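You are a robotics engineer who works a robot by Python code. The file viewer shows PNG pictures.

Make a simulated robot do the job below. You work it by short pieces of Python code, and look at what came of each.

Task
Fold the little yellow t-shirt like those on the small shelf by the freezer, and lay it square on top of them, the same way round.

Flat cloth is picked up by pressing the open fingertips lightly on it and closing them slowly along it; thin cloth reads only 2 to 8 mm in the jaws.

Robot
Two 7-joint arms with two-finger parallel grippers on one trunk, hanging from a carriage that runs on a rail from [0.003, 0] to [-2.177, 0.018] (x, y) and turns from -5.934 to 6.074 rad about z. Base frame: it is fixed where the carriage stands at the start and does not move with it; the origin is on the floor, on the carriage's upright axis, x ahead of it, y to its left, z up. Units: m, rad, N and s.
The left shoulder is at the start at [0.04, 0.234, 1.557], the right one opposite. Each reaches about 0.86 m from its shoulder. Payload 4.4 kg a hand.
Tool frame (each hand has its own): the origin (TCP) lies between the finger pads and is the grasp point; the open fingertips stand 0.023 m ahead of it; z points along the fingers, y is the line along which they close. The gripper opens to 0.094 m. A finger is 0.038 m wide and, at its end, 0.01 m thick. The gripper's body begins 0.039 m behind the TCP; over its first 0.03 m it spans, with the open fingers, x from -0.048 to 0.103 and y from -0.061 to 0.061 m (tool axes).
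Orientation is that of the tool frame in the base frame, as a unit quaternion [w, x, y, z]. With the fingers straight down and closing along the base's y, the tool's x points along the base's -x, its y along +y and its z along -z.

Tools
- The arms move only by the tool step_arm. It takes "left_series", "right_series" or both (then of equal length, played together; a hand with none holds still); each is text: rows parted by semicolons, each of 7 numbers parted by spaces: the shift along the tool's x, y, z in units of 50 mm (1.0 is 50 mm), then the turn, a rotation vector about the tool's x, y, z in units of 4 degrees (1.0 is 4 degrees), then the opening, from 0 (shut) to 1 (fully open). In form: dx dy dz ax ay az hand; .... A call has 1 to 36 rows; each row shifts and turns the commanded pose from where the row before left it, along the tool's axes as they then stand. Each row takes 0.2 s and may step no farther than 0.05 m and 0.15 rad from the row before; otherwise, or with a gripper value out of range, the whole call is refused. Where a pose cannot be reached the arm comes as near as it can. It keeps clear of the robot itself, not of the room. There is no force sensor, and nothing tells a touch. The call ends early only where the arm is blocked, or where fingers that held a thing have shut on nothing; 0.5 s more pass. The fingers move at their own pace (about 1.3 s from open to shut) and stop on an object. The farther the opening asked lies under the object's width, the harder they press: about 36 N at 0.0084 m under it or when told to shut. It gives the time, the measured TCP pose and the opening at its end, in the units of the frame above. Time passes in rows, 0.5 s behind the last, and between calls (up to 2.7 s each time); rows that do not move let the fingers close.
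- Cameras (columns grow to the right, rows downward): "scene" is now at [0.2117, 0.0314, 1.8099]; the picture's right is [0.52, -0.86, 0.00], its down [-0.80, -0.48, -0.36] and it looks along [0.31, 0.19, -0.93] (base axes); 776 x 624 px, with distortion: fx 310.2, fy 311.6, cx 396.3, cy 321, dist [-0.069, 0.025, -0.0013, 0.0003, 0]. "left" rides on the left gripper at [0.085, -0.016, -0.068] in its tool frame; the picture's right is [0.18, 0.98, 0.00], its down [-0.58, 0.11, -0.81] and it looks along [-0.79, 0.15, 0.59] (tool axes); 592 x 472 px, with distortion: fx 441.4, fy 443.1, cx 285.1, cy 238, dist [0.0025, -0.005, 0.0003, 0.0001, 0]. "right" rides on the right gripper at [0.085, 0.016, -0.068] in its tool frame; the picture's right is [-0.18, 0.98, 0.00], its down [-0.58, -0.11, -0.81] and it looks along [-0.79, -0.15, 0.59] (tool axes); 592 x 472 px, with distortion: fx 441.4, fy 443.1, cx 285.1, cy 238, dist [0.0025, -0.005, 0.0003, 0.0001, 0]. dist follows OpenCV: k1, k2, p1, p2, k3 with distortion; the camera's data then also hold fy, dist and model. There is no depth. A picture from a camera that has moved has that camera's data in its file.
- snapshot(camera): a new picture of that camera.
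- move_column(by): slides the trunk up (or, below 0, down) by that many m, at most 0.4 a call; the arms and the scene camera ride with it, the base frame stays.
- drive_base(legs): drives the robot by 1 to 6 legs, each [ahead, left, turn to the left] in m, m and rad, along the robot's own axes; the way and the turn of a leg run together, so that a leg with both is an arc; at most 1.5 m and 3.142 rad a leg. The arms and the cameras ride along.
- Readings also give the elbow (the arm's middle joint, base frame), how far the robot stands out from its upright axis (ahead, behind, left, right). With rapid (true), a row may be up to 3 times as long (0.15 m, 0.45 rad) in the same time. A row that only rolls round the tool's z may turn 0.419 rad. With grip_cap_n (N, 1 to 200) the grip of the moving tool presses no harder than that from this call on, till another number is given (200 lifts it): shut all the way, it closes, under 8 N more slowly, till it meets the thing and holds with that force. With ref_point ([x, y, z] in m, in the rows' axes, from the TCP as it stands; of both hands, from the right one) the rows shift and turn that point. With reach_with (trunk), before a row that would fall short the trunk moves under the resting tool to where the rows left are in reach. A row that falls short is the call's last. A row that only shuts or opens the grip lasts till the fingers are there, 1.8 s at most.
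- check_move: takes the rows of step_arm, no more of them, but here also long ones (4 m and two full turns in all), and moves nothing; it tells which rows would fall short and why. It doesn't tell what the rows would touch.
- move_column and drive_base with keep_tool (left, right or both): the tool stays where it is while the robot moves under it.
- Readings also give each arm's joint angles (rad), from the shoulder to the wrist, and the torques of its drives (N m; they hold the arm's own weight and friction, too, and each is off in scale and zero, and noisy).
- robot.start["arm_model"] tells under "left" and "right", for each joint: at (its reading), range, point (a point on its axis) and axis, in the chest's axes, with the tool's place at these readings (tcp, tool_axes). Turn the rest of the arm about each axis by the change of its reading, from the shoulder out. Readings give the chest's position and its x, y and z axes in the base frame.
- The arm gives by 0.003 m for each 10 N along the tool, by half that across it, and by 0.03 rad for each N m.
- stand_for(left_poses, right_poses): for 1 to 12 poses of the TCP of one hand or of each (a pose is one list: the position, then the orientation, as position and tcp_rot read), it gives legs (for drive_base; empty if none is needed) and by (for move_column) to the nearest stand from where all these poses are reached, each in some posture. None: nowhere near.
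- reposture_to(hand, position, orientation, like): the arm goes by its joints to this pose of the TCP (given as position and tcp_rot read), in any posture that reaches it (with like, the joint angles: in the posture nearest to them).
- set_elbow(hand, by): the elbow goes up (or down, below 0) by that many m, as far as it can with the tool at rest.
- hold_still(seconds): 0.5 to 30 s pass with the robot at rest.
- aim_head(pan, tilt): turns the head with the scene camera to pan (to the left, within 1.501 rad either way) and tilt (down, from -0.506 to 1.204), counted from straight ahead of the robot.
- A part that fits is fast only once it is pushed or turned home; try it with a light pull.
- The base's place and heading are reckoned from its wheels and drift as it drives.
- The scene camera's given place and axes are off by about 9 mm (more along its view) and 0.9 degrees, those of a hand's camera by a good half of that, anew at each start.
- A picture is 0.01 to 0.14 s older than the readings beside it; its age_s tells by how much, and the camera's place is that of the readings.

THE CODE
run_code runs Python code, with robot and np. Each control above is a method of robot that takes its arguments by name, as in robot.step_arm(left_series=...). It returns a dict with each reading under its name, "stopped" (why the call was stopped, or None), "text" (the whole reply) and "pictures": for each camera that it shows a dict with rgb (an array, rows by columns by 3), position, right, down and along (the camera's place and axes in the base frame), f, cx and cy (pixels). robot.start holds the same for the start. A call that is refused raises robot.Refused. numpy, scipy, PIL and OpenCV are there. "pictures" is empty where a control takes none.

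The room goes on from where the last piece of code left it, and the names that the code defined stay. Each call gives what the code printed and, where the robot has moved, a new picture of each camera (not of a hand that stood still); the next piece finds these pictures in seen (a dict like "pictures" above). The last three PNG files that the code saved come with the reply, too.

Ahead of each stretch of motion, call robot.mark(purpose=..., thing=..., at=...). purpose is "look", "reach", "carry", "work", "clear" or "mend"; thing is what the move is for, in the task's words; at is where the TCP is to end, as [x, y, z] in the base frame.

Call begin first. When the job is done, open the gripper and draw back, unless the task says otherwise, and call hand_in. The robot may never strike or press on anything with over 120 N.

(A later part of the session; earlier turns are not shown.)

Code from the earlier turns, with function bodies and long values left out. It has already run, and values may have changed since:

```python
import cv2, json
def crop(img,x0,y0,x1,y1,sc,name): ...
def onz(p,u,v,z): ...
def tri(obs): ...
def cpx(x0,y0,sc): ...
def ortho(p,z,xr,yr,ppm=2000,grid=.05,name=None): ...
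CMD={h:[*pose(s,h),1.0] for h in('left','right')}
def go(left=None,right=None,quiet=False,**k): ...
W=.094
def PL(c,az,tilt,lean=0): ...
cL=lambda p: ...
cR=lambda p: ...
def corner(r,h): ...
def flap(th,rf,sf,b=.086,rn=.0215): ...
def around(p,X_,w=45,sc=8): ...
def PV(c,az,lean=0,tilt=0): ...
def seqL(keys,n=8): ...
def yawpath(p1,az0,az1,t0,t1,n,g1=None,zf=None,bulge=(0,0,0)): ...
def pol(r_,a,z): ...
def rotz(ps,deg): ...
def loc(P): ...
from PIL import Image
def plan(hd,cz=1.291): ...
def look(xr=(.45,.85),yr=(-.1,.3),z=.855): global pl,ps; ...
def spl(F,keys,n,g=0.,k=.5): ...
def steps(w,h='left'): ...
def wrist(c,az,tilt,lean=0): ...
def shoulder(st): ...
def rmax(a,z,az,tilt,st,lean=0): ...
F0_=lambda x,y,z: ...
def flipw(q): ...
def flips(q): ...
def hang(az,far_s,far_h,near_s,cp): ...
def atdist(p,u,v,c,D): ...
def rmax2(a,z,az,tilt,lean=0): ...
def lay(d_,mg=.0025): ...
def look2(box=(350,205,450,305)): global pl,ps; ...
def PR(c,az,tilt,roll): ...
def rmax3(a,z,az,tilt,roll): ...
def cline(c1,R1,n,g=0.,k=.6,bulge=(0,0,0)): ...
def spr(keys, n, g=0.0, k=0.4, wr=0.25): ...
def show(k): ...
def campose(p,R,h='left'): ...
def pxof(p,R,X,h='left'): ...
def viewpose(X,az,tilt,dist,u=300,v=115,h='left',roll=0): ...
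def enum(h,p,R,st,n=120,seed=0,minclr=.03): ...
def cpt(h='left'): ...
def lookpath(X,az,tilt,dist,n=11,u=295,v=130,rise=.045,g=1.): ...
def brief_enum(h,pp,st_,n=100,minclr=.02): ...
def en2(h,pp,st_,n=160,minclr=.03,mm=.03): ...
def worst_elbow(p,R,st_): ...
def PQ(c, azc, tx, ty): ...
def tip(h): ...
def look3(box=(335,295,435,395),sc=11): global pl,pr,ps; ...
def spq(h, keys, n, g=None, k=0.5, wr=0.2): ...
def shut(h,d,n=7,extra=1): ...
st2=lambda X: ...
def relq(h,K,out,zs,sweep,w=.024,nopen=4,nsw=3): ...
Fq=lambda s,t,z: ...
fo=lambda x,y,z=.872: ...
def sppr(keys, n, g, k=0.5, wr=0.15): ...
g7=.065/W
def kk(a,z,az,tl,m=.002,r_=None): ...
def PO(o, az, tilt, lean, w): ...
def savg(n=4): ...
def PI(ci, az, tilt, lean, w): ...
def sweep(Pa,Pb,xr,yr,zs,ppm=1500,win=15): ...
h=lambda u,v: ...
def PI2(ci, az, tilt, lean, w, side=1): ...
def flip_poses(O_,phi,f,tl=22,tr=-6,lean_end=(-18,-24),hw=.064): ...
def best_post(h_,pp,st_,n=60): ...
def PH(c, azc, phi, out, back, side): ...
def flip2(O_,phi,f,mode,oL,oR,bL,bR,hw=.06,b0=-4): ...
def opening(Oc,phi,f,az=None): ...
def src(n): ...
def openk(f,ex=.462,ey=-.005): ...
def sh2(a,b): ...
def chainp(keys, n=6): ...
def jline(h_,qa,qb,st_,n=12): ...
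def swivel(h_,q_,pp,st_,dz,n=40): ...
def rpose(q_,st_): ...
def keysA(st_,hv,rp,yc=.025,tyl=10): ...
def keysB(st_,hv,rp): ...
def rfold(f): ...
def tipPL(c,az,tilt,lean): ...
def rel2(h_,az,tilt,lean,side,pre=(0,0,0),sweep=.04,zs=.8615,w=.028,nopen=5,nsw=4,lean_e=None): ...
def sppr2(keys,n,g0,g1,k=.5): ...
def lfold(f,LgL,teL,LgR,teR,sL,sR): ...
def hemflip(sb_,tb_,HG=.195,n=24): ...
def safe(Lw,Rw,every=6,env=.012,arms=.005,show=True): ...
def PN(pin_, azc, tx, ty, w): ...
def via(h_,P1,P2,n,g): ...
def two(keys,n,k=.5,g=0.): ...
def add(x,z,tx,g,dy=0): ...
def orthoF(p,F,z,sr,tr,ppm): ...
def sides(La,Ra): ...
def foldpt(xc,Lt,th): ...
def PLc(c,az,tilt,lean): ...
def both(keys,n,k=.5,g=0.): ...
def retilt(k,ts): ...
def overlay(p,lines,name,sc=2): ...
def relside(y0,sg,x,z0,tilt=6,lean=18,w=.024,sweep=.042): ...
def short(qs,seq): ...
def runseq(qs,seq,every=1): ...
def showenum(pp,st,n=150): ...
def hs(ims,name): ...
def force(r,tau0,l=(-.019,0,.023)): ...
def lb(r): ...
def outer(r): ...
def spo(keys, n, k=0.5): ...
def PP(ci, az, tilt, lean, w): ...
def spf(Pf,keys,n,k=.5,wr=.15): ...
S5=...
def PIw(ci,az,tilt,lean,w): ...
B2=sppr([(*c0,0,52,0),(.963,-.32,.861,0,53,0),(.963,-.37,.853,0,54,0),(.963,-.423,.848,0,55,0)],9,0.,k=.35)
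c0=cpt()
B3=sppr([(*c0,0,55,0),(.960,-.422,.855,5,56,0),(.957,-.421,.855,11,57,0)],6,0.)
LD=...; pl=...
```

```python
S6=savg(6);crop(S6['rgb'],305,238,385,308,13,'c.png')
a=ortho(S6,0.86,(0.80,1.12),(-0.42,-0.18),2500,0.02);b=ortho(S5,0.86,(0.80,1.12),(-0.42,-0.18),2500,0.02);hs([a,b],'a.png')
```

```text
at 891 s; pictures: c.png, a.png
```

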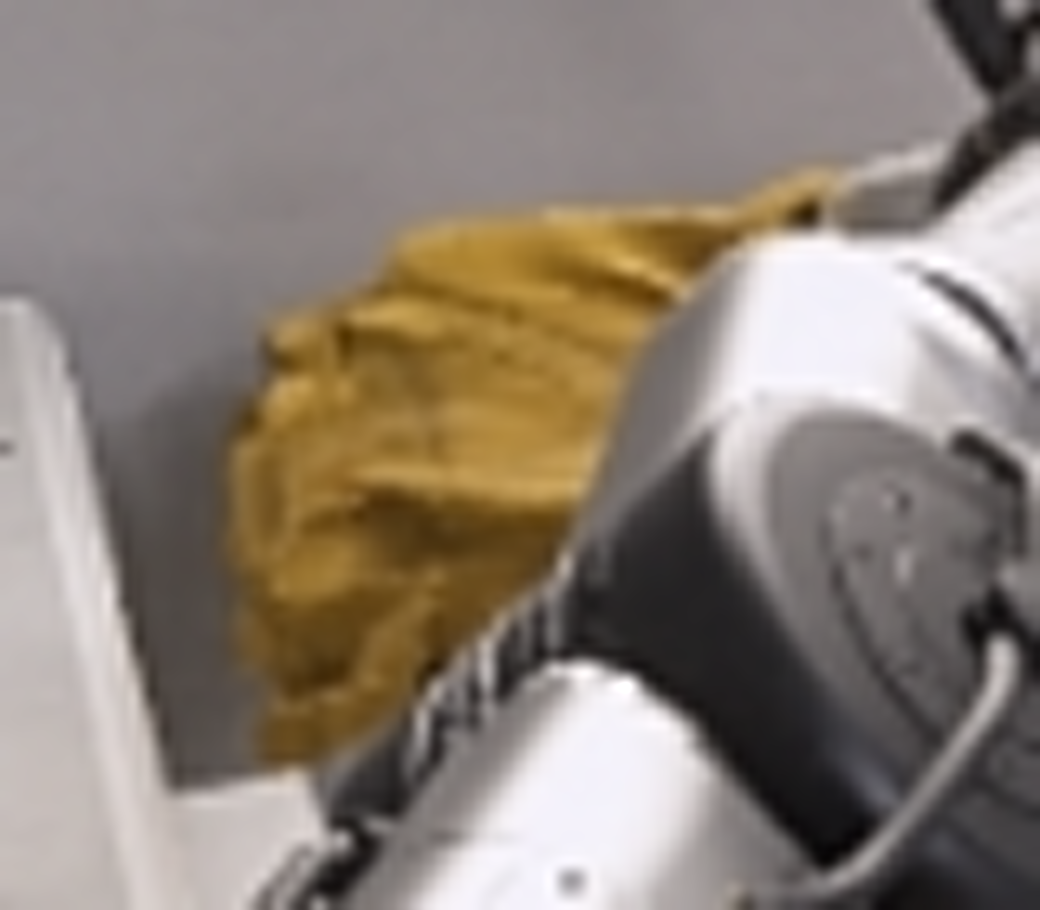

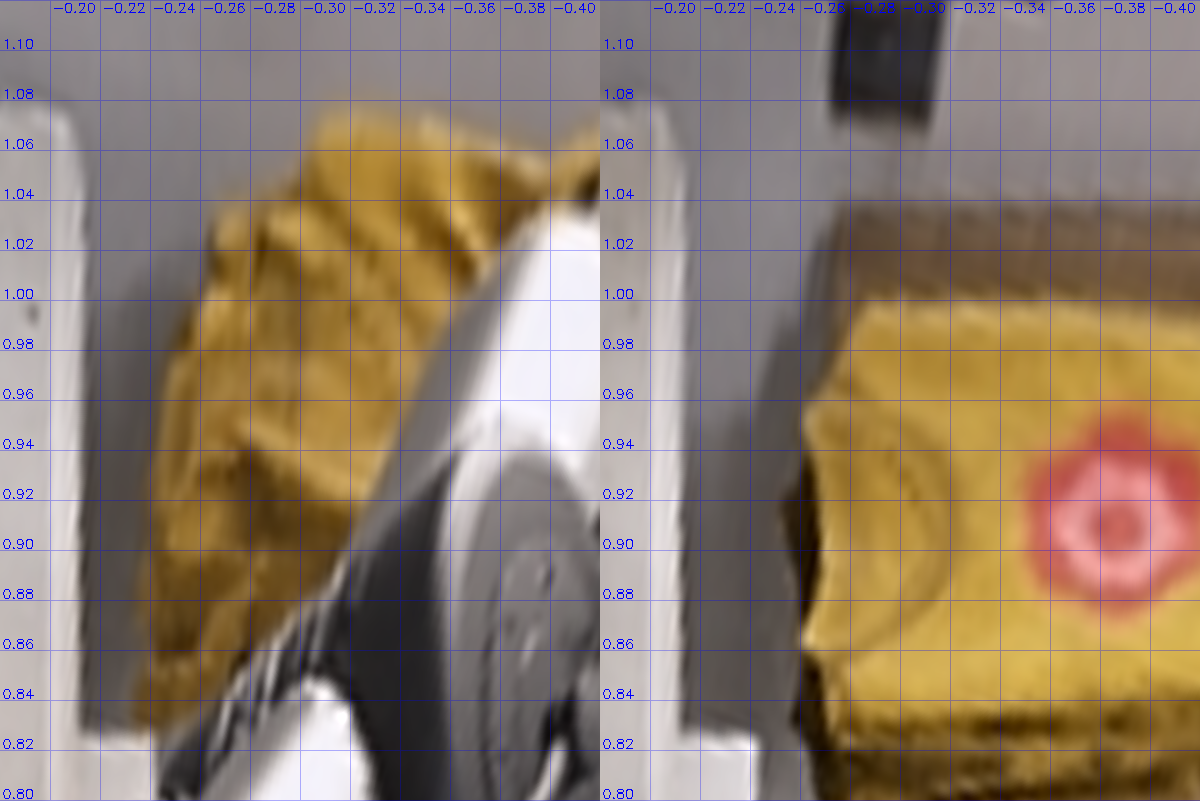

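```python
c0=cpt()
B4=sppr([(*c0,11,57,0),(.959,-.427,.853,4,56,0),(.961,-.434,.848,-2,55,0)],6,0.)
sv=list(CMD['left']);p0,R0,_=B4[-1];ci=p0+R0@np.array([-.019,-.002,.023])
Rl=[]
for i in range(1,6):
    fs=np.clip((i-1)/4,0,1);w_=.004+.036*fs
    Rl.append((*PI(ci+[0,0,-.002*fs],-2-3*fs,55+fs,0,w_),min(1,i/5*1.25)*.04/W))
cR_=Rl[-1][0]+Rl[-1][1]@np.array([-.019,0,.023]);print(cR_)
pv,Rv=viewpose([.955,-.355,.85],-8,64,.31,u=285,v=135);cv_=pv+Rv@np.array([-.019,0,.023]);print(cv_)
V=sppr([(*cR_,-5,56,0),(cR_[0]-.003,cR_[1],.885,-5,56,0),(.925,-.40,.95,-7,60,0),(*cv_,-8,64,0)],11,.04/W)
V=[(p,R,.04/W+(1-.04/W)*np.clip((i-3)/5,0,1)) for i,(p,R,g) in enumerate(V)]
if safe(B4+Rl+V,None,every=3):
    r=go(B4,quiet=True);lb(r)
    robot.mark(purpose='clear',thing='little yellow t-shirt',at=[round(float(v),3) for v in V[-1][0]])
    r=go(Rl+V,quiet=True);lb(r)
    pl=robot.snapshot(camera='left')['pictures']['left'];LE=cL(pl);Image.fromarray(pl['rgb']).resize((1184,944)).save('l.png')
    S7=savg(6);crop(S7['rgb'],310,245,410,315,11,'c.png')
    ortho(LE,0.857,(0.84,1.10),(-0.50,-0.20),3400,0.02,'a.png')
```

```text
[ 0.9593 -0.4519  0.846 ]
[ 0.8704 -0.3213  0.9979]
0       err 0.000 0.000 arms 0.345 L table 0.100 R table 0.065 elb [ 0.55 -0.27  1.04] [-0.56 -0.17  1.03] [ 1.2  1.4 -2.   0.3  1.3 -0.8 -1.8] [ 1.3  0.9 -1.4  2.1  1.1 -1.4 -2.2]
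3       err 0.000 0.000 arms 0.345 L table 0.108 R table 0.065 elb [ 0.56 -0.25  1.05] [-0.56 -0.17  1.03] [ 1.2  1.5 -1.9  0.4  1.2 -0.7 -1.8] [ 1.3  0.9 -1.4  2.1  1.1 -1.4 -2.2]
6       err 0.000 0.000 arms 0.345 L table 0.108 R table 0.065 elb [ 0.56 -0.25  1.05] [-0.56 -0.17  1.03] [ 1.2  1.5 -1.9  0.4  1.3 -0.6 -1.9] [ 1.3  0.9 -1.4  2.1  1.1 -1.4 -2.2]
9       err 0.000 0.000 arms 0.345 L table 0.102 R table 0.065 elb [ 0.55 -0.26  1.04] [-0.56 -0.17  1.03] [ 1.2  1.4 -1.9  0.3  1.4 -0.6 -2. ] [ 1.3  0.9 -1.4  2.1  1.1 -1.4 -2.2]
12      err 0.000 0.000 arms 0.345 L table 0.115 R table 0.065 elb [ 0.56 -0.24  1.06] [-0.56 -0.17  1.03] [ 1.4  1.5 -1.9  0.5  1.1 -0.7 -1.9] [ 1.3  0.9 -1.4  2.1  1.1 -1.4 -2.2]
15      err 0.000 0.000 arms 0.345 L table 0.121 R table 0.065 elb [ 0.59 -0.14  1.08] [-0.56 -0.17  1.03] [ 1.6  1.8 -1.7  1.   0.7 -0.9 -1.9] [ 1.3  0.9 -1.4  2.1  1.1 -1.4 -2.2]
18      err 0.000 0.000 arms 0.345 L table 0.122 R table 0.065 elb [ 0.59 -0.05  1.08] [-0.56 -0.17  1.03] [ 1.6  2.  -1.6  1.4  0.5 -1.1 -1.8] [ 1.3  0.9 -1.4  2.1  1.1 -1.4 -2.2]
21      err 0.000 0.000 arms 0.345 L table 0.122 R table 0.065 elb [ 0.58 -0.    1.08] [-0.56 -0.17  1.03] [ 1.6  2.2 -1.5  1.6  0.5 -1.2 -1.8] [ 1.3  0.9 -1.4  2.1  1.1 -1.4 -2.2]
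worst [0.0002 0.    ] [0.3447 0.0996 0.0649]
check: every row is in reach
OK
 None corner [ 0.9624 -0.4318  0.849 ] dev [1.3 2.  0.9] rot [ 0.18 -0.18  0.41] w 0.0039 q [ 1.27  1.45 -2.08  0.39  1.37 -0.63 -1.9 ] tau [6.89, 4.52, 2.68, -5.88, -0.07, 0.56, 0.02] chest 1.086
 None corner [ 0.8705 -0.3202  0.9984] dev [0.2 0.9 0.5] rot [0.1  0.12 0.49] w 0.0938 q [ 1.67  2.17 -1.57  1.59  0.48 -1.2  -1.87] tau [-7.05, -2.02, 13.06, 0.6, -0.52, 0.31, -0.07] chest 1.089
at 897 s; pictures: scene, left, l.png, c.png, a.png
```

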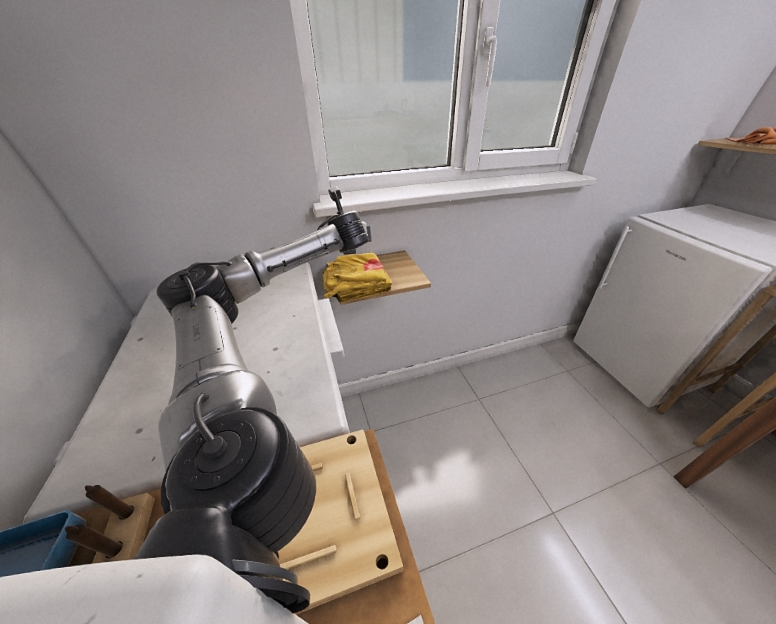

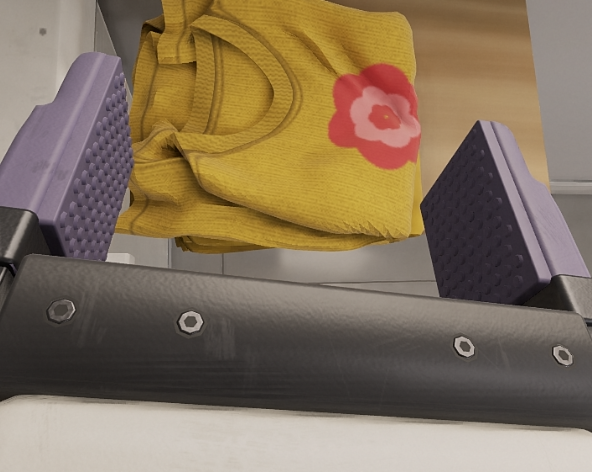

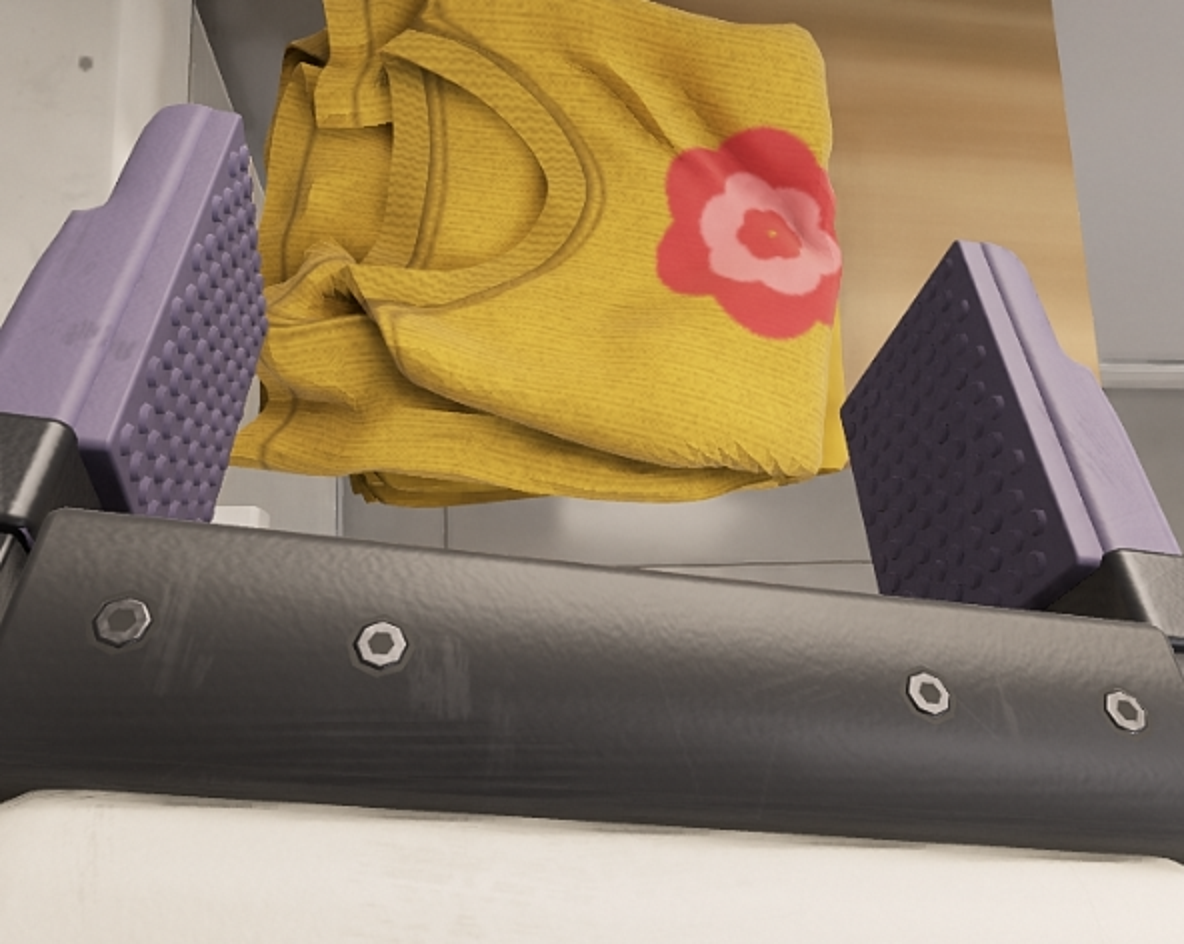

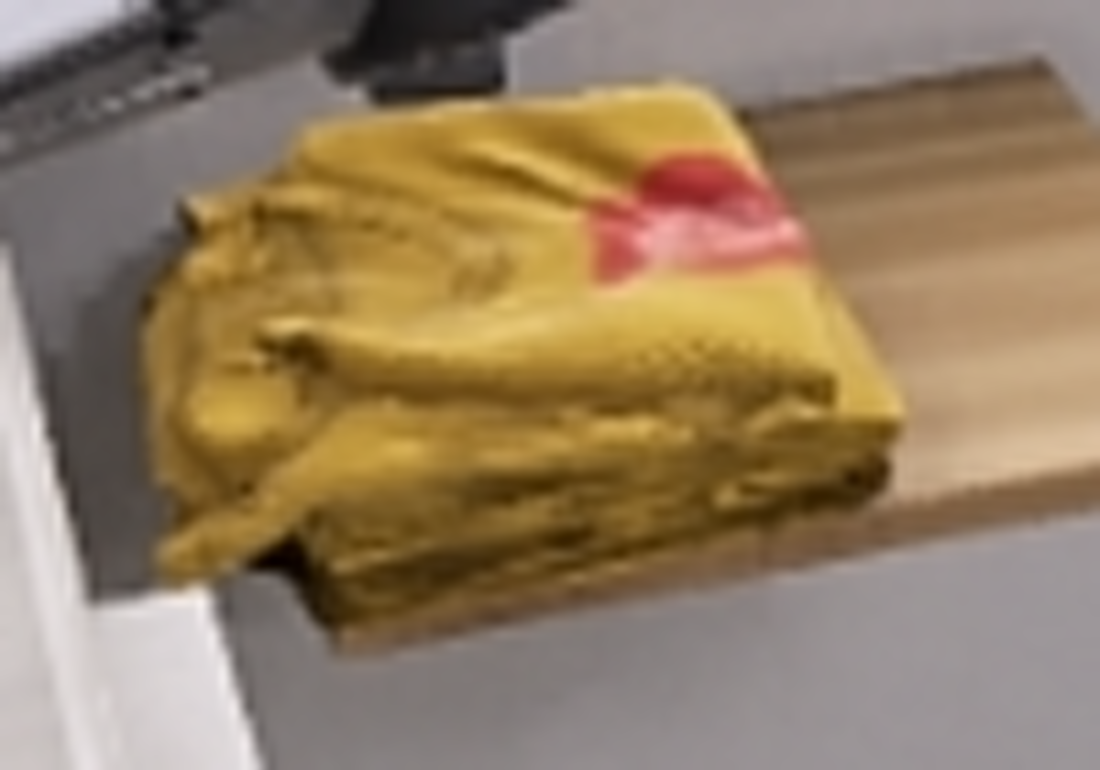

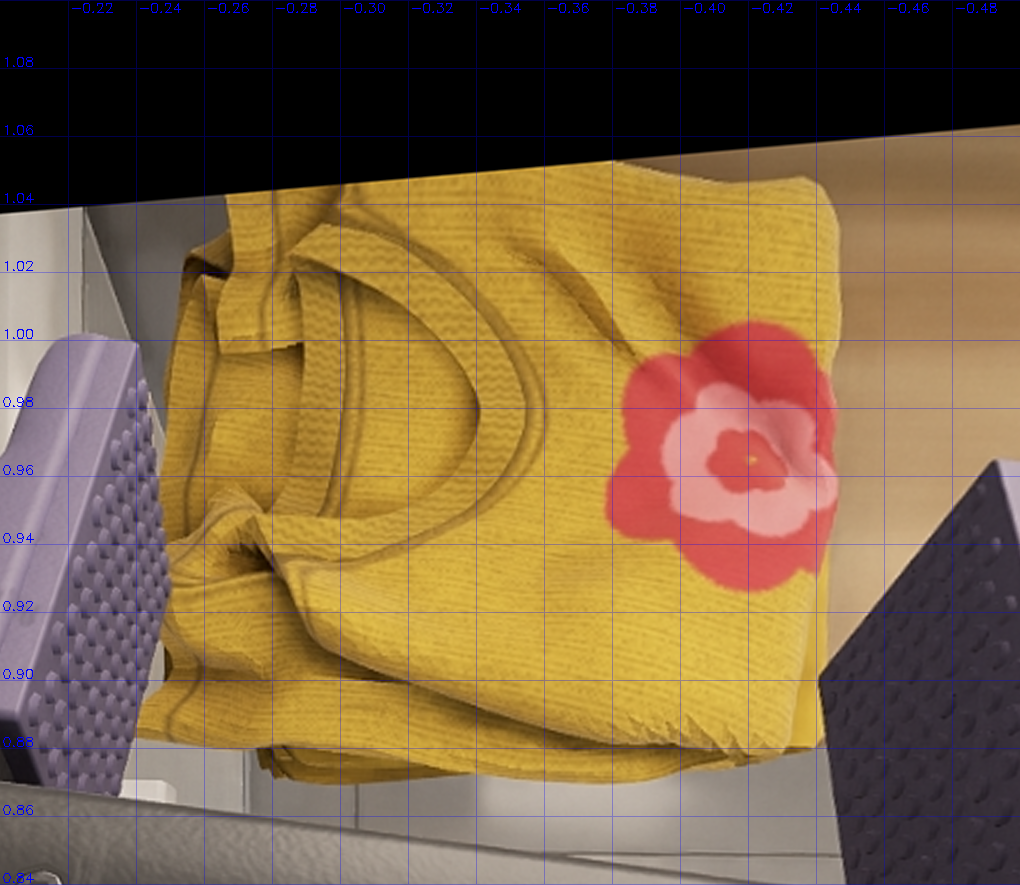

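```python
s=cpx(310,245,11)
pts={'flower':[(LE,*h(772,233)),(S7,*s(712,222))],'neck near':[(LE,*h(345,266)),(S7,*s(262,328))],'neck far':[(LE,*h(378,52)),(S7,*s(258,212))],
'hem near corner':[(LE,*h(226,462)),(S7,*s(158,562))],'collar apex':[(LE,*h(603,190)),(S7,*s(513,268))],'fold near':[(LE,*h(815,468)),(S7,*s(835,385))],'fold far':[(LE,*h(805,27)),(S7,*s(700,90))],
'pile fold near':[(LE,*h(845,465)),(S7,*s(905,418))],'near shoulder':[(LE,*h(405,372)),(S7,*s(330,372))],'farflap':[(LE,*h(322,0)),(S7,*s(185,208))]}
for k,v in pts.items():
    X,e=tri(v);print(k,X.round(4),np.round(e,4))
print(LE['position'])
ortho(LE,0.84,(0.84,1.10),(-0.50,-0.20),3400,0.02,'a.png')
```

```text
flower [ 0.963  -0.4203  0.8615] [0.0012 0.0012]
neck near [ 0.9439 -0.2768  0.8657] [0.0022 0.0022]
neck far [ 1.02   -0.2878  0.8626] [0.0031 0.0031]
hem near corner [ 0.8892 -0.2336  0.8288] [0.0007 0.0007]
collar apex [ 0.9836 -0.3625  0.8469] [0.0003 0.0003]
fold near [ 0.8822 -0.4347  0.8474] [0.0003 0.0003]
fold far [ 1.0414 -0.4384  0.865 ] [0.0019 0.0019]
pile fold near [ 0.8867 -0.4568  0.8282] [0.001 0.001]
near shoulder [ 0.9102 -0.2929  0.8665] [0. 0.]
farflap [ 1.0419 -0.2683  0.8568] [0.0024 0.0024]
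[ 0.8325 -0.2976  1.1356]
at 897 s; pictures: a.png
```

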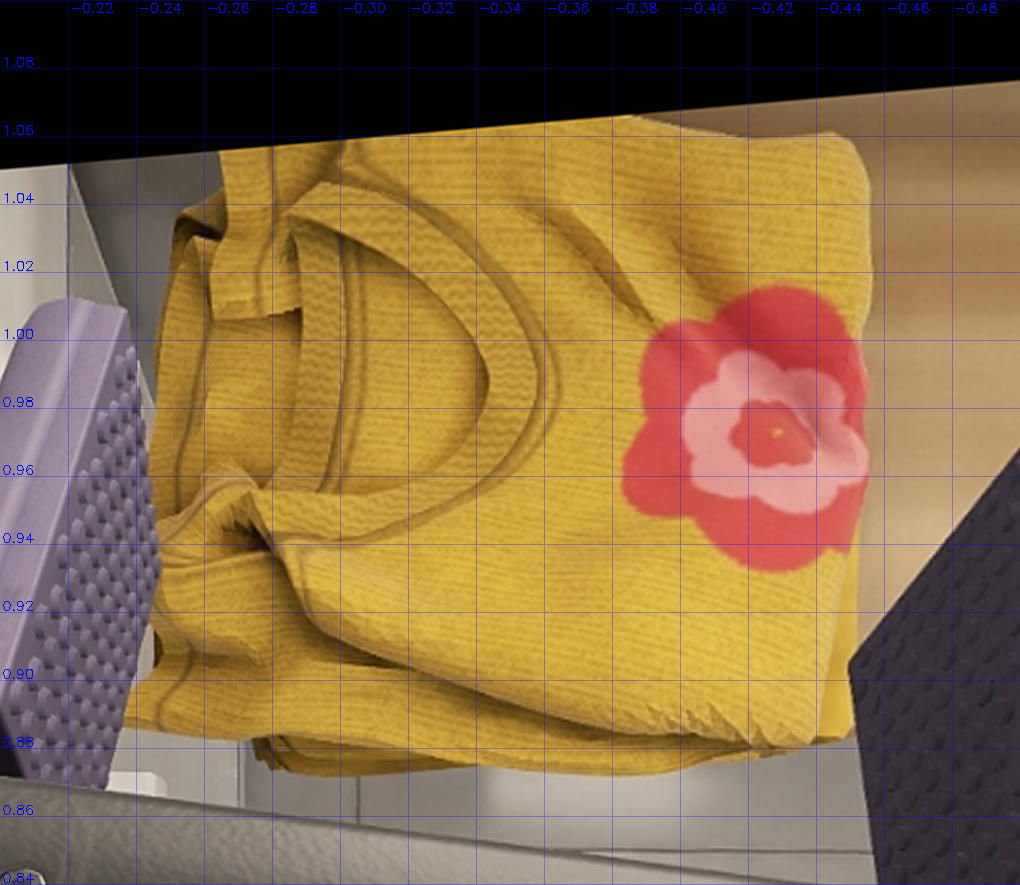

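```python
c0=cpt();zP=.845
A=sppr([(*c0,-8,64,0),(.935,-.355,.93,-11,53,0),(.969,-.374,.875,-12,46,0),(.970,-.375,zP,-12,46,0)],12,g7)
A=[(p,R,1+(g7-1)*min(1,(i+1)/5)) for i,(p,R,g) in enumerate(A)]
Bq=sppr([(.970,-.375,zP,-12,46,0),(.961,-.391,zP,-5.5,46,0)],6,g7)
if safe(A+Bq,None,every=4):
    robot.mark(purpose='carry',thing='little yellow t-shirt',at=[round(float(v),3) for v in Bq[-1][0]])
    r=go(A,quiet=True);lb(r)
    pa=robot.snapshot(camera='left')['pictures']['left']
    r=go(Bq,quiet=True);lb(r)
    pb=robot.snapshot(camera='left')['pictures']['left'];hs([pa['rgb'],pb['rgb']],'a.png')
    S8=savg(4);crop(S8['rgb'],310,245,410,315,11,'c.png')
```

```text
0       err 0.000 0.000 arms 0.345 L table 0.119 R table 0.067 elb [ 0.58 -0.01  1.07] [-0.56 -0.17  1.03] [ 1.7  2.2 -1.6  1.5  0.5 -1.2 -1.9] [ 1.3  0.9 -1.4  2.1  1.1 -1.4 -2.2]
4       err 0.000 0.000 arms 0.345 L table 0.119 R table 0.067 elb [ 0.59 -0.06  1.07] [-0.56 -0.17  1.03] [ 1.7  2.  -1.7  1.2  0.7 -1.  -2. ] [ 1.3  0.9 -1.4  2.1  1.1 -1.4 -2.2]
8       err 0.000 0.000 arms 0.345 L table 0.118 R table 0.067 elb [ 0.59 -0.16  1.07] [-0.56 -0.17  1.03] [ 1.8  1.8 -2.   0.6  1.2 -0.8 -2.4] [ 1.3  0.9 -1.4  2.1  1.1 -1.4 -2.2]
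12      err 0.000 0.000 arms 0.345 L lid 0.111 R table 0.067 elb [ 0.58 -0.19  1.06] [-0.56 -0.17  1.03] [ 1.9  1.7 -2.4  0.5  1.4 -0.6 -2.3] [ 1.3  0.9 -1.4  2.1  1.1 -1.4 -2.2]
16      err 0.000 0.000 arms 0.345 L table 0.118 R table 0.067 elb [ 0.58 -0.2   1.07] [-0.56 -0.17  1.03] [ 1.8  1.6 -2.4  0.5  1.4 -0.7 -2.2] [ 1.3  0.9 -1.4  2.1  1.1 -1.4 -2.2]
17      err 0.000 0.000 arms 0.345 L table 0.118 R table 0.067 elb [ 0.58 -0.21  1.07] [-0.56 -0.17  1.03] [ 1.8  1.6 -2.5  0.5  1.5 -0.7 -2.2] [ 1.3  0.9 -1.4  2.1  1.1 -1.4 -2.2]
worst [0.0002 0.    ] [0.3447 0.1085 0.0669]
check: every row is in reach
OK
 None corner [ 0.9721 -0.3739  0.8473] dev [1.9 1.3 2.3] rot [-0.41 -0.38  0.24] w 0.0647 q [ 1.78  1.68 -2.27  0.55  1.44 -0.62 -2.36] tau [0.79, -4.07, 4.62, -2.5, -0.24, 0.38, -0.04] chest 1.0852
 None corner [ 0.9652 -0.3878  0.8473] dev [3.9 3.4 2.3] rot [-0.3  -0.44  0.28] w 0.0644 q [ 1.74  1.61 -2.33  0.52  1.44 -0.67 -2.17] tau [3.04, -4.76, 4.72, -2.18, 0.11, 0.39, -0.02] chest 1.085
at 902 s; pictures: scene, left, a.png, c.png
```

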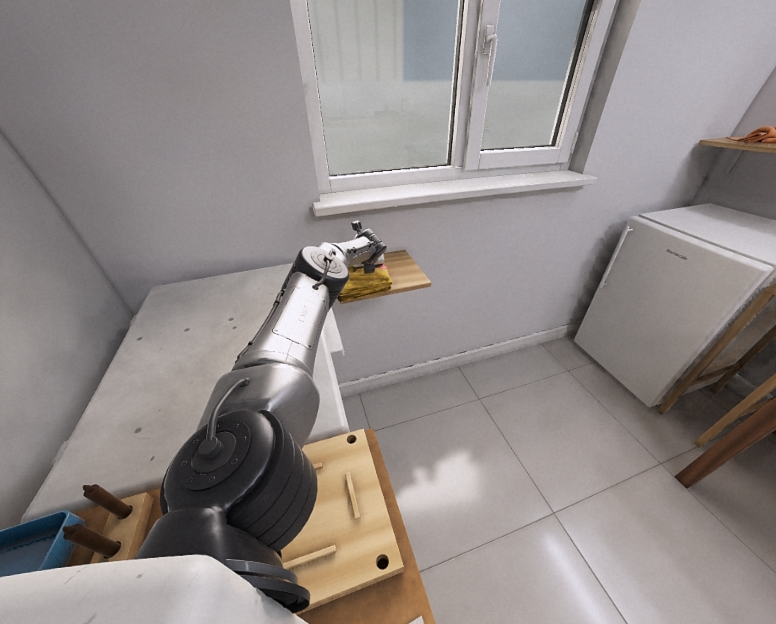

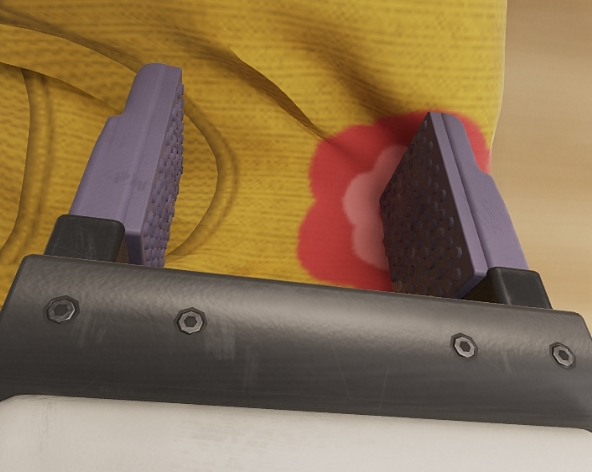

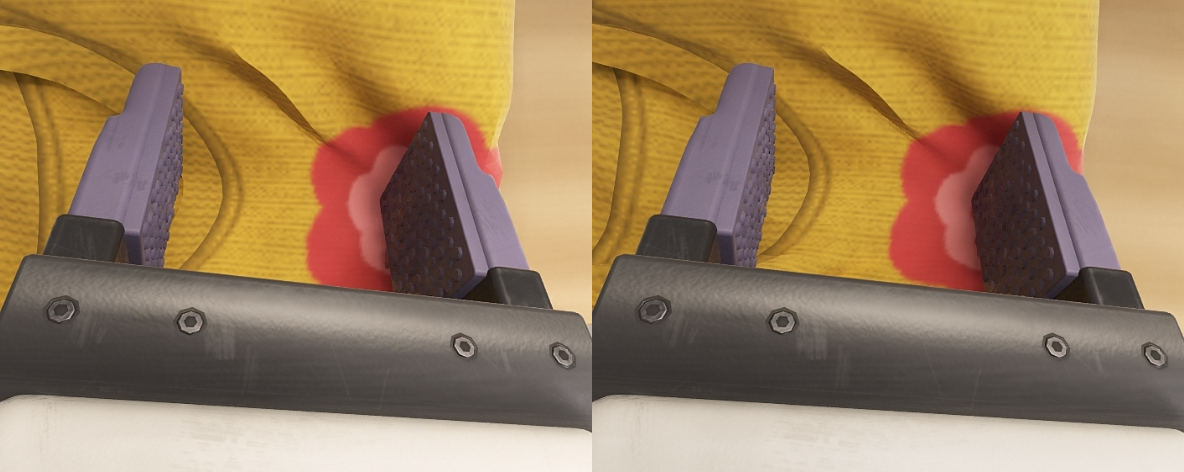

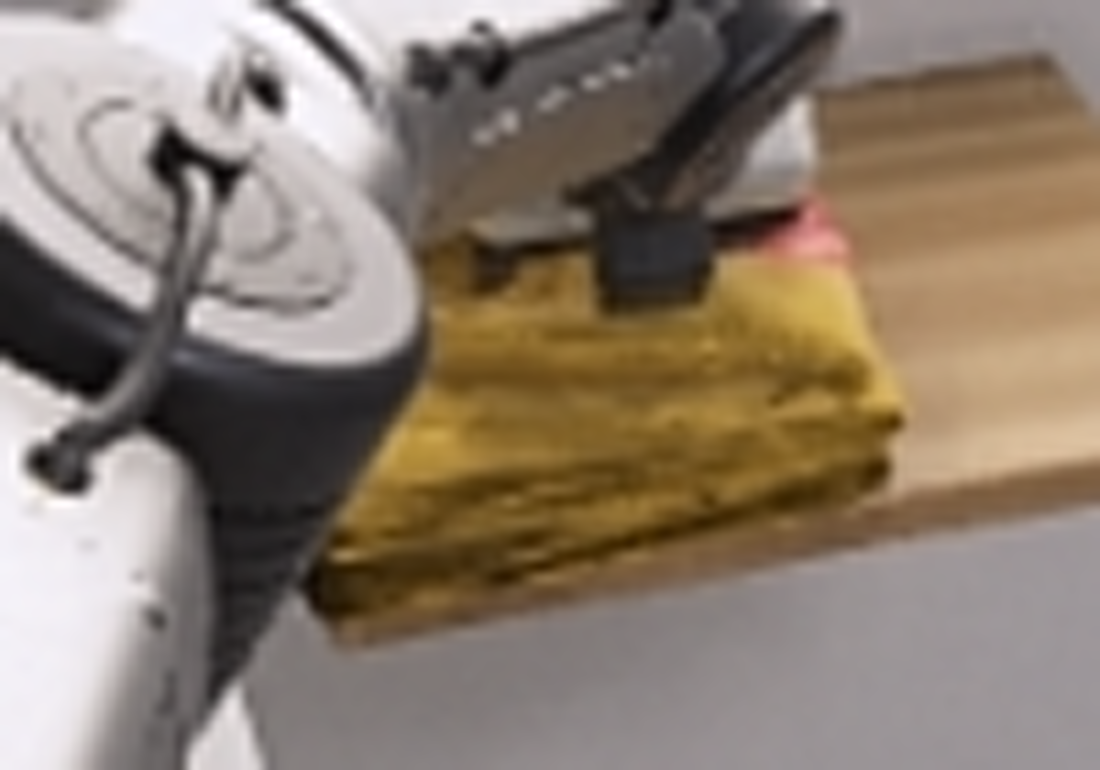

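```python
Pa,Pb=cL(pa),cL(pb)
def track(Pa,Pb,pts,z,win=22,srch=30):
    ga=cv2.cvtColor(Pa['rgb'],cv2.COLOR_RGB2GRAY);gb=cv2.cvtColor(Pb['rgb'],cv2.COLOR_RGB2GRAY);A_=[];B_=[]
    for u,v in pts:
        t=ga[max(0,v-win):v+win,max(0,u-win):u+win];u0,v0=max(0,u-win-srch),max(0,v-win-srch);s_=gb[v0:v+win+srch,u0:u+win+srch]
        m=cv2.matchTemplate(s_,t,cv2.TM_CCOEFF_NORMED);_,mx,_,loc=cv2.minMaxLoc(m)
        du=u0+loc[0]-max(0,u-win);dv=v0+loc[1]-max(0,v-win)
        a=onz(Pa,u,v,z);b=onz(Pb,u+du,v+dv,z);A_.append(a[:2]);B_.append(b[:2]);print((u,v),(du,dv),round(mx,2),a[:2].round(4),((b-a)[:2]*1e3).round(1))
    A_=np.array(A_);B_=np.array(B_);a=A_-A_.mean(0);b=B_-B_.mean(0)
    print('turn',np.degrees(np.arctan2((a[:,0]*b[:,1]-a[:,1]*b[:,0]).sum(),(a*b).sum())).round(1),'shift',((B_-A_).mean(0)*1e3).round(1),'at',A_.mean(0).round(3))
track(Pa,Pb,[(55,80),(228,160),(215,235),(320,205),(335,140),(320,255),(245,55),(500,60),(100,45)],.853)
ortho(Pb,0.853,(0.90,1.06),(-0.48,-0.28),4500,0.02,'a.png')
```

```text
(55, 80) (4, -3) 0.88 [ 1.008  -0.3112] [-13.3 -11.1]
(228, 160) (-1, -6) 0.89 [ 0.9828 -0.3578] [ -6.9 -12.3]
(215, 235) (-8, -11) 0.89 [ 0.9603 -0.3518] [ -5.9 -12.7]
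(320, 205) (-6, -7) 0.98 [ 0.967  -0.3855] [ -3.3 -12.2]
(335, 140) (1, -3) 0.98 [ 0.9869 -0.3914] [ -3.9 -12.2]
(320, 255) (-9, -10) 0.97 [ 0.951  -0.3846] [ -2.3 -13. ]
(245, 55) (0, 1) 0.98 [ 1.0129 -0.3654] [-8.3 -9.1]
(500, 60) (-8, 2) 0.84 [ 1.0087 -0.4467] [ 0.5 -6.5]
(100, 45) (3, 0) 0.93 [ 1.017  -0.3245] [-12.6  -9.7]
turn 5.8 shift [ -6.2 -11. ] at [ 0.988 -0.369]
at 902 s; pictures: a.png
```

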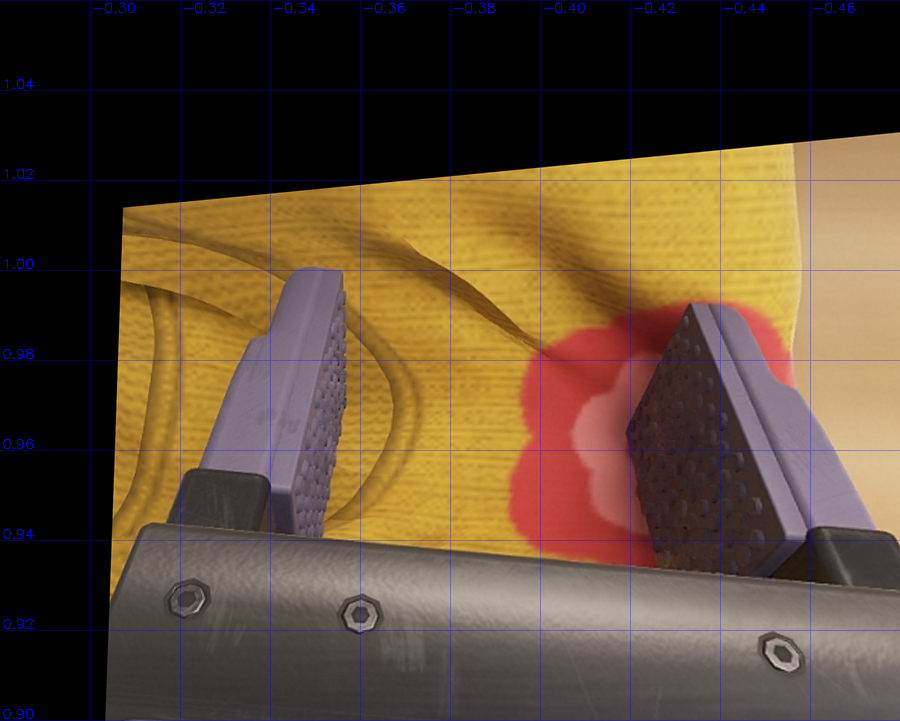

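```python
Bq=sppr([(.961,-.391,zP,-5.5,46,0),(.9575,-.398,zP,-4,46,0)],3,g7)
U=sppr([(.9575,-.398,zP,-4,46,0),(.958,-.396,.875,-4,46,0),(.955,-.36,.90,-3,45,-2),(.953,-.318,.905,-2,44,-4)],9,g7)
U=[(p,R,g7+(1-g7)*np.clip((i-2)/4,0,1)) for i,(p,R,g) in enumerate(U)]
if safe(Bq+U,None,show=False):
    r=go(Bq+U,quiet=True);lb(r)
    pl=robot.snapshot(camera='left')['pictures']['left'];LF=cL(pl);Image.fromarray(pl['rgb']).resize((1184,944)).save('l.png')
    S8=savg(4);crop(S8['rgb'],310,245,410,315,11,'c.png')
    ortho(LF,0.848,(0.88,1.06),(-0.46,-0.20),4000,0.02,'a.png')
```

```text
worst [0.0002 0.    ] [0.3447 0.1089 0.0648]
check: every row is in reach
OK
 None corner [ 0.9538 -0.3159  0.9056] dev [0.8 2.  0.6] rot [0.09 0.09 0.05] w 0.0941 q [ 1.72  1.94 -1.72  0.91  0.96 -0.97 -2.15] tau [-4.92, -3.38, 9.57, 0.21, -0.37, 0.42, -0.04] chest 1.0874
at 905 s; pictures: scene, left, l.png, c.png, a.png
```

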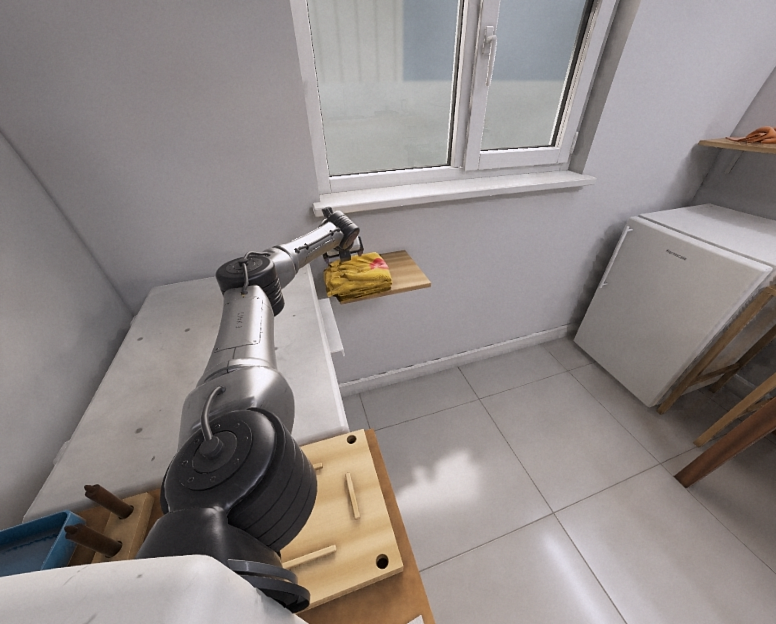

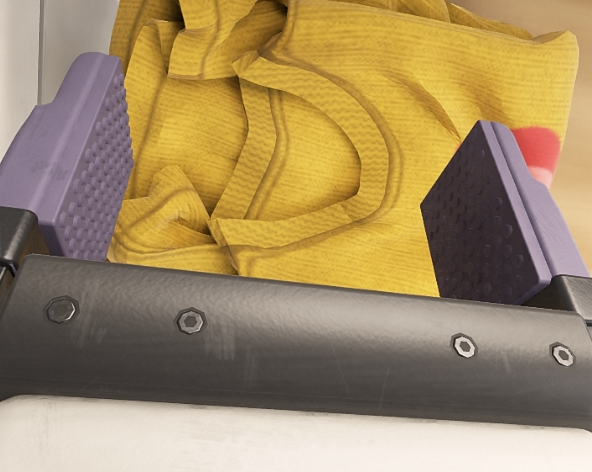

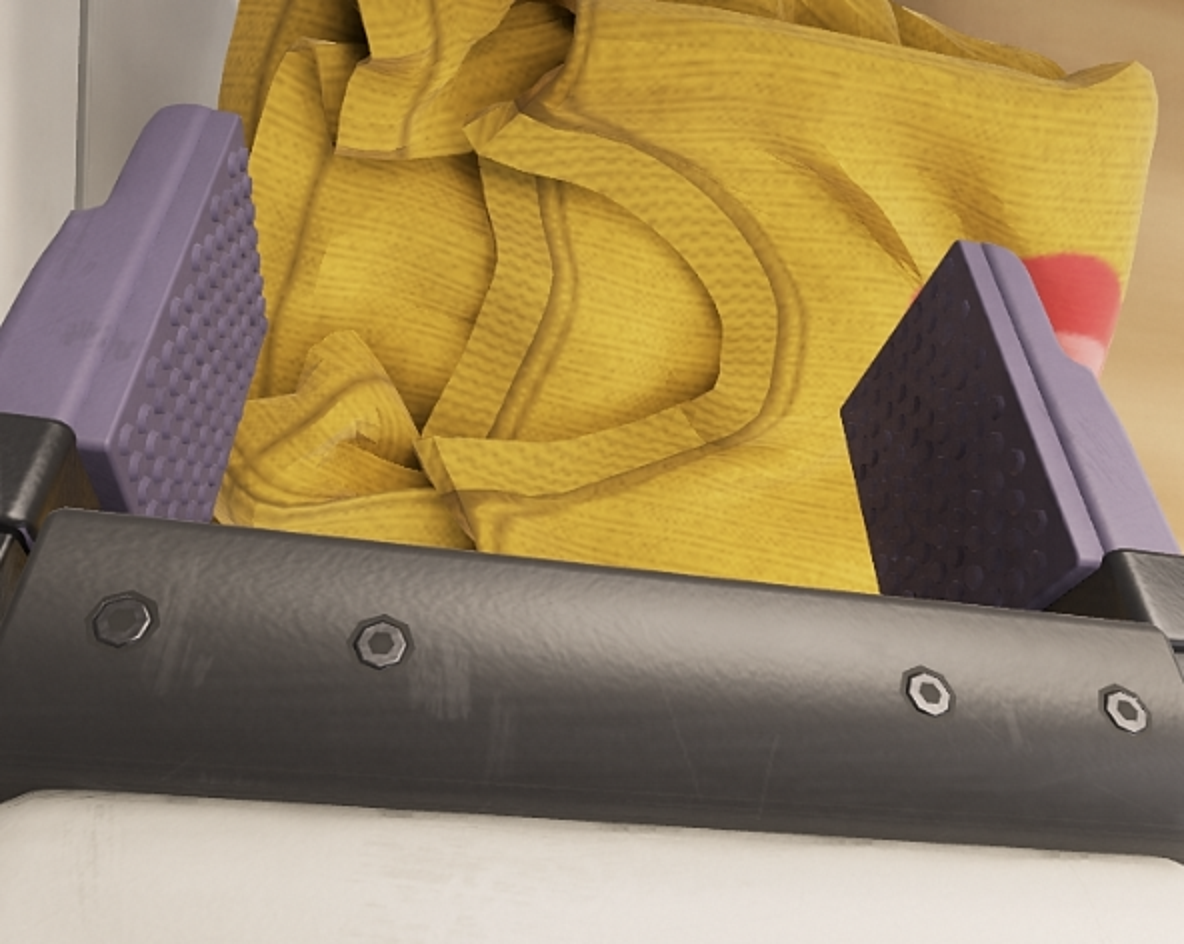

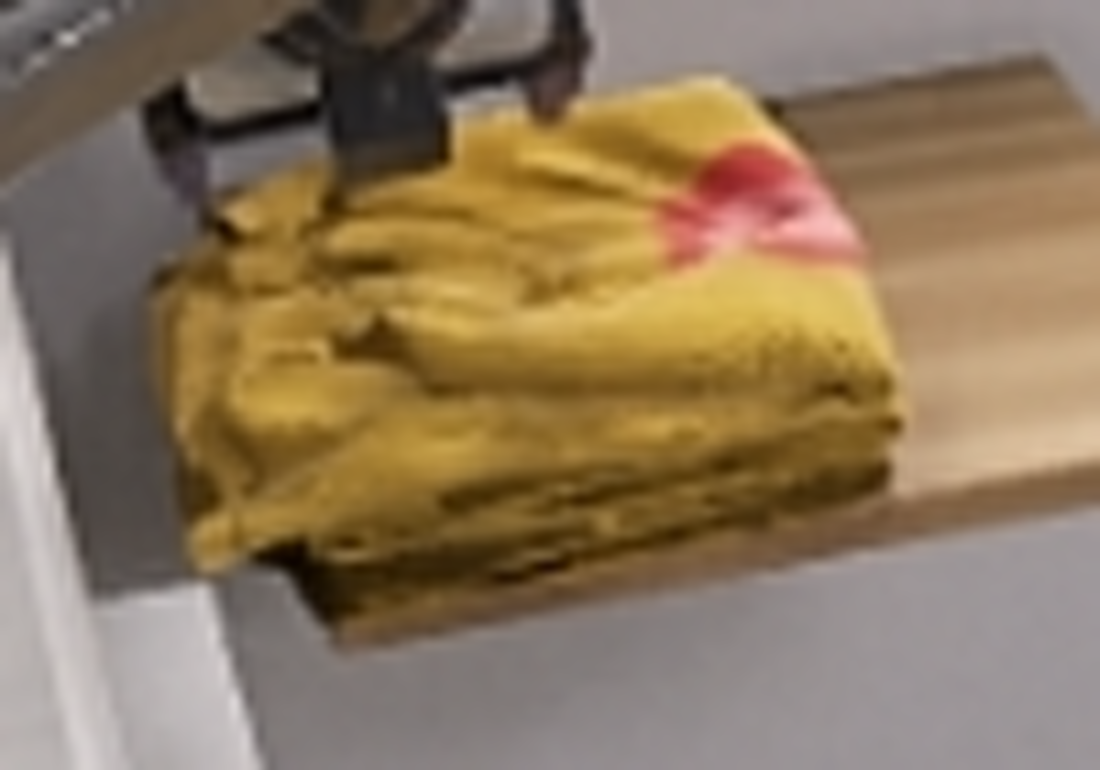

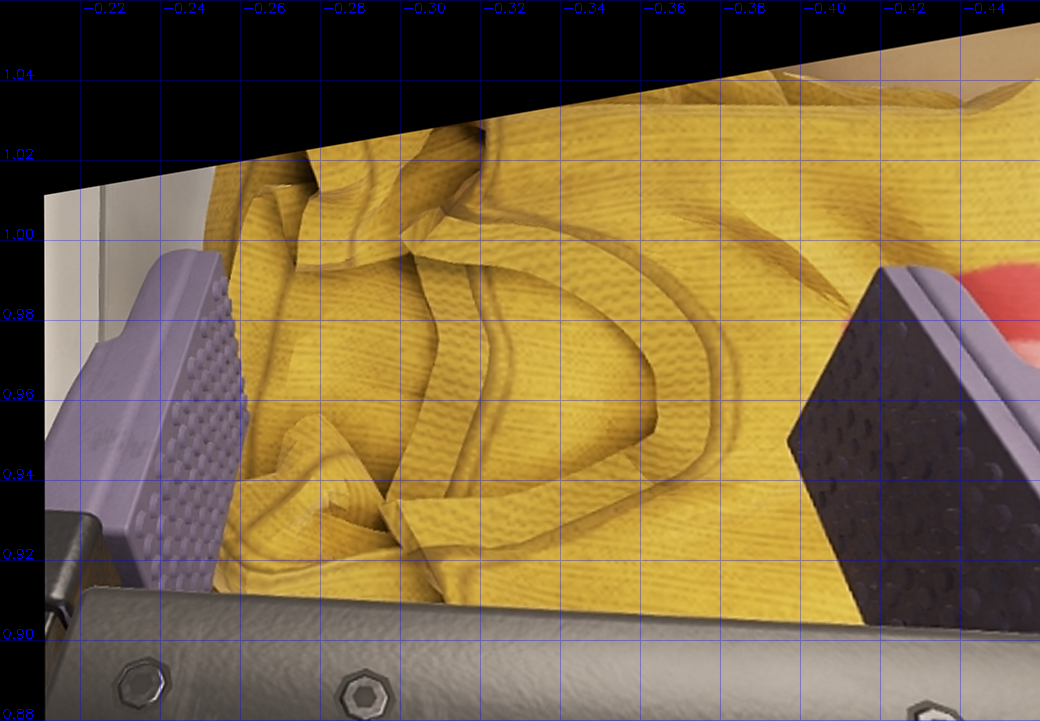

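```python
c0=cpt();zP=.8462;g6=.06/W
A=sppr([(*c0,-2,44,-4),(.961,-.348,.88,-2,44,-2),(.962,-.352,.86,-2,44,-2),(.962,-.352,zP,-2,44,-2)],8,g6)
A=[(p,R,1+(g6-1)*min(1,(i+1)/3)) for i,(p,R,g) in enumerate(A)]
Bq=sppr([(.962,-.352,zP,-2,44,-2),(.960,-.330,zP,-2,44,-2)],6,g6)
if safe(A+Bq,None,show=False):
    robot.mark(purpose='work',thing='little yellow t-shirt (even up its halves)',at=[round(float(v),3) for v in PL((.96,-.312,zP),-2,44,-2)[0]])
    r=go(A,quiet=True);lb(r)
    pa=robot.snapshot(camera='left')['pictures']['left']
    r=go(Bq,quiet=True);lb(r)
    pb=robot.snapshot(camera='left')['pictures']['left']
    Pa,Pb=cL(pa),cL(pb)
    a=ortho(Pa,0.848,(0.91,1.03),(-0.44,-0.22),4000,0.02);b=ortho(Pb,0.848,(0.91,1.03),(-0.44,-0.22),4000,0.02);Image.fromarray(np.vstack([a,b])).save('a.png')
    S8=savg(4);crop(S8['rgb'],310,245,410,315,11,'c.png')
```

```text
worst [0.0001 0.    ] [0.3447 0.0769 0.0656]
check: every row is in reach
OK
 None corner [ 0.9634 -0.3505  0.8472] dev [1.4 1.6 1. ] rot [-0.1  -0.08  0.16] w 0.0599 q [ 1.78  1.75 -2.13  0.65  1.19 -0.78 -2.12] tau [0.18, -4.55, 5.62, -2.85, -0.19, 0.36, -0.13] chest 1.0875
 None corner [ 0.961  -0.3276  0.847 ] dev [1.  2.5 0.8] rot [-0.1  -0.08  0.16] w 0.0602 q [ 1.76  1.84 -2.01  0.76  1.09 -0.82 -2.1 ] tau [-1.94, -3.63, 7.34, -2.27, -0.27, 0.29, -0.09] chest 1.0849
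at 909 s; pictures: scene, left, a.png, c.png
```

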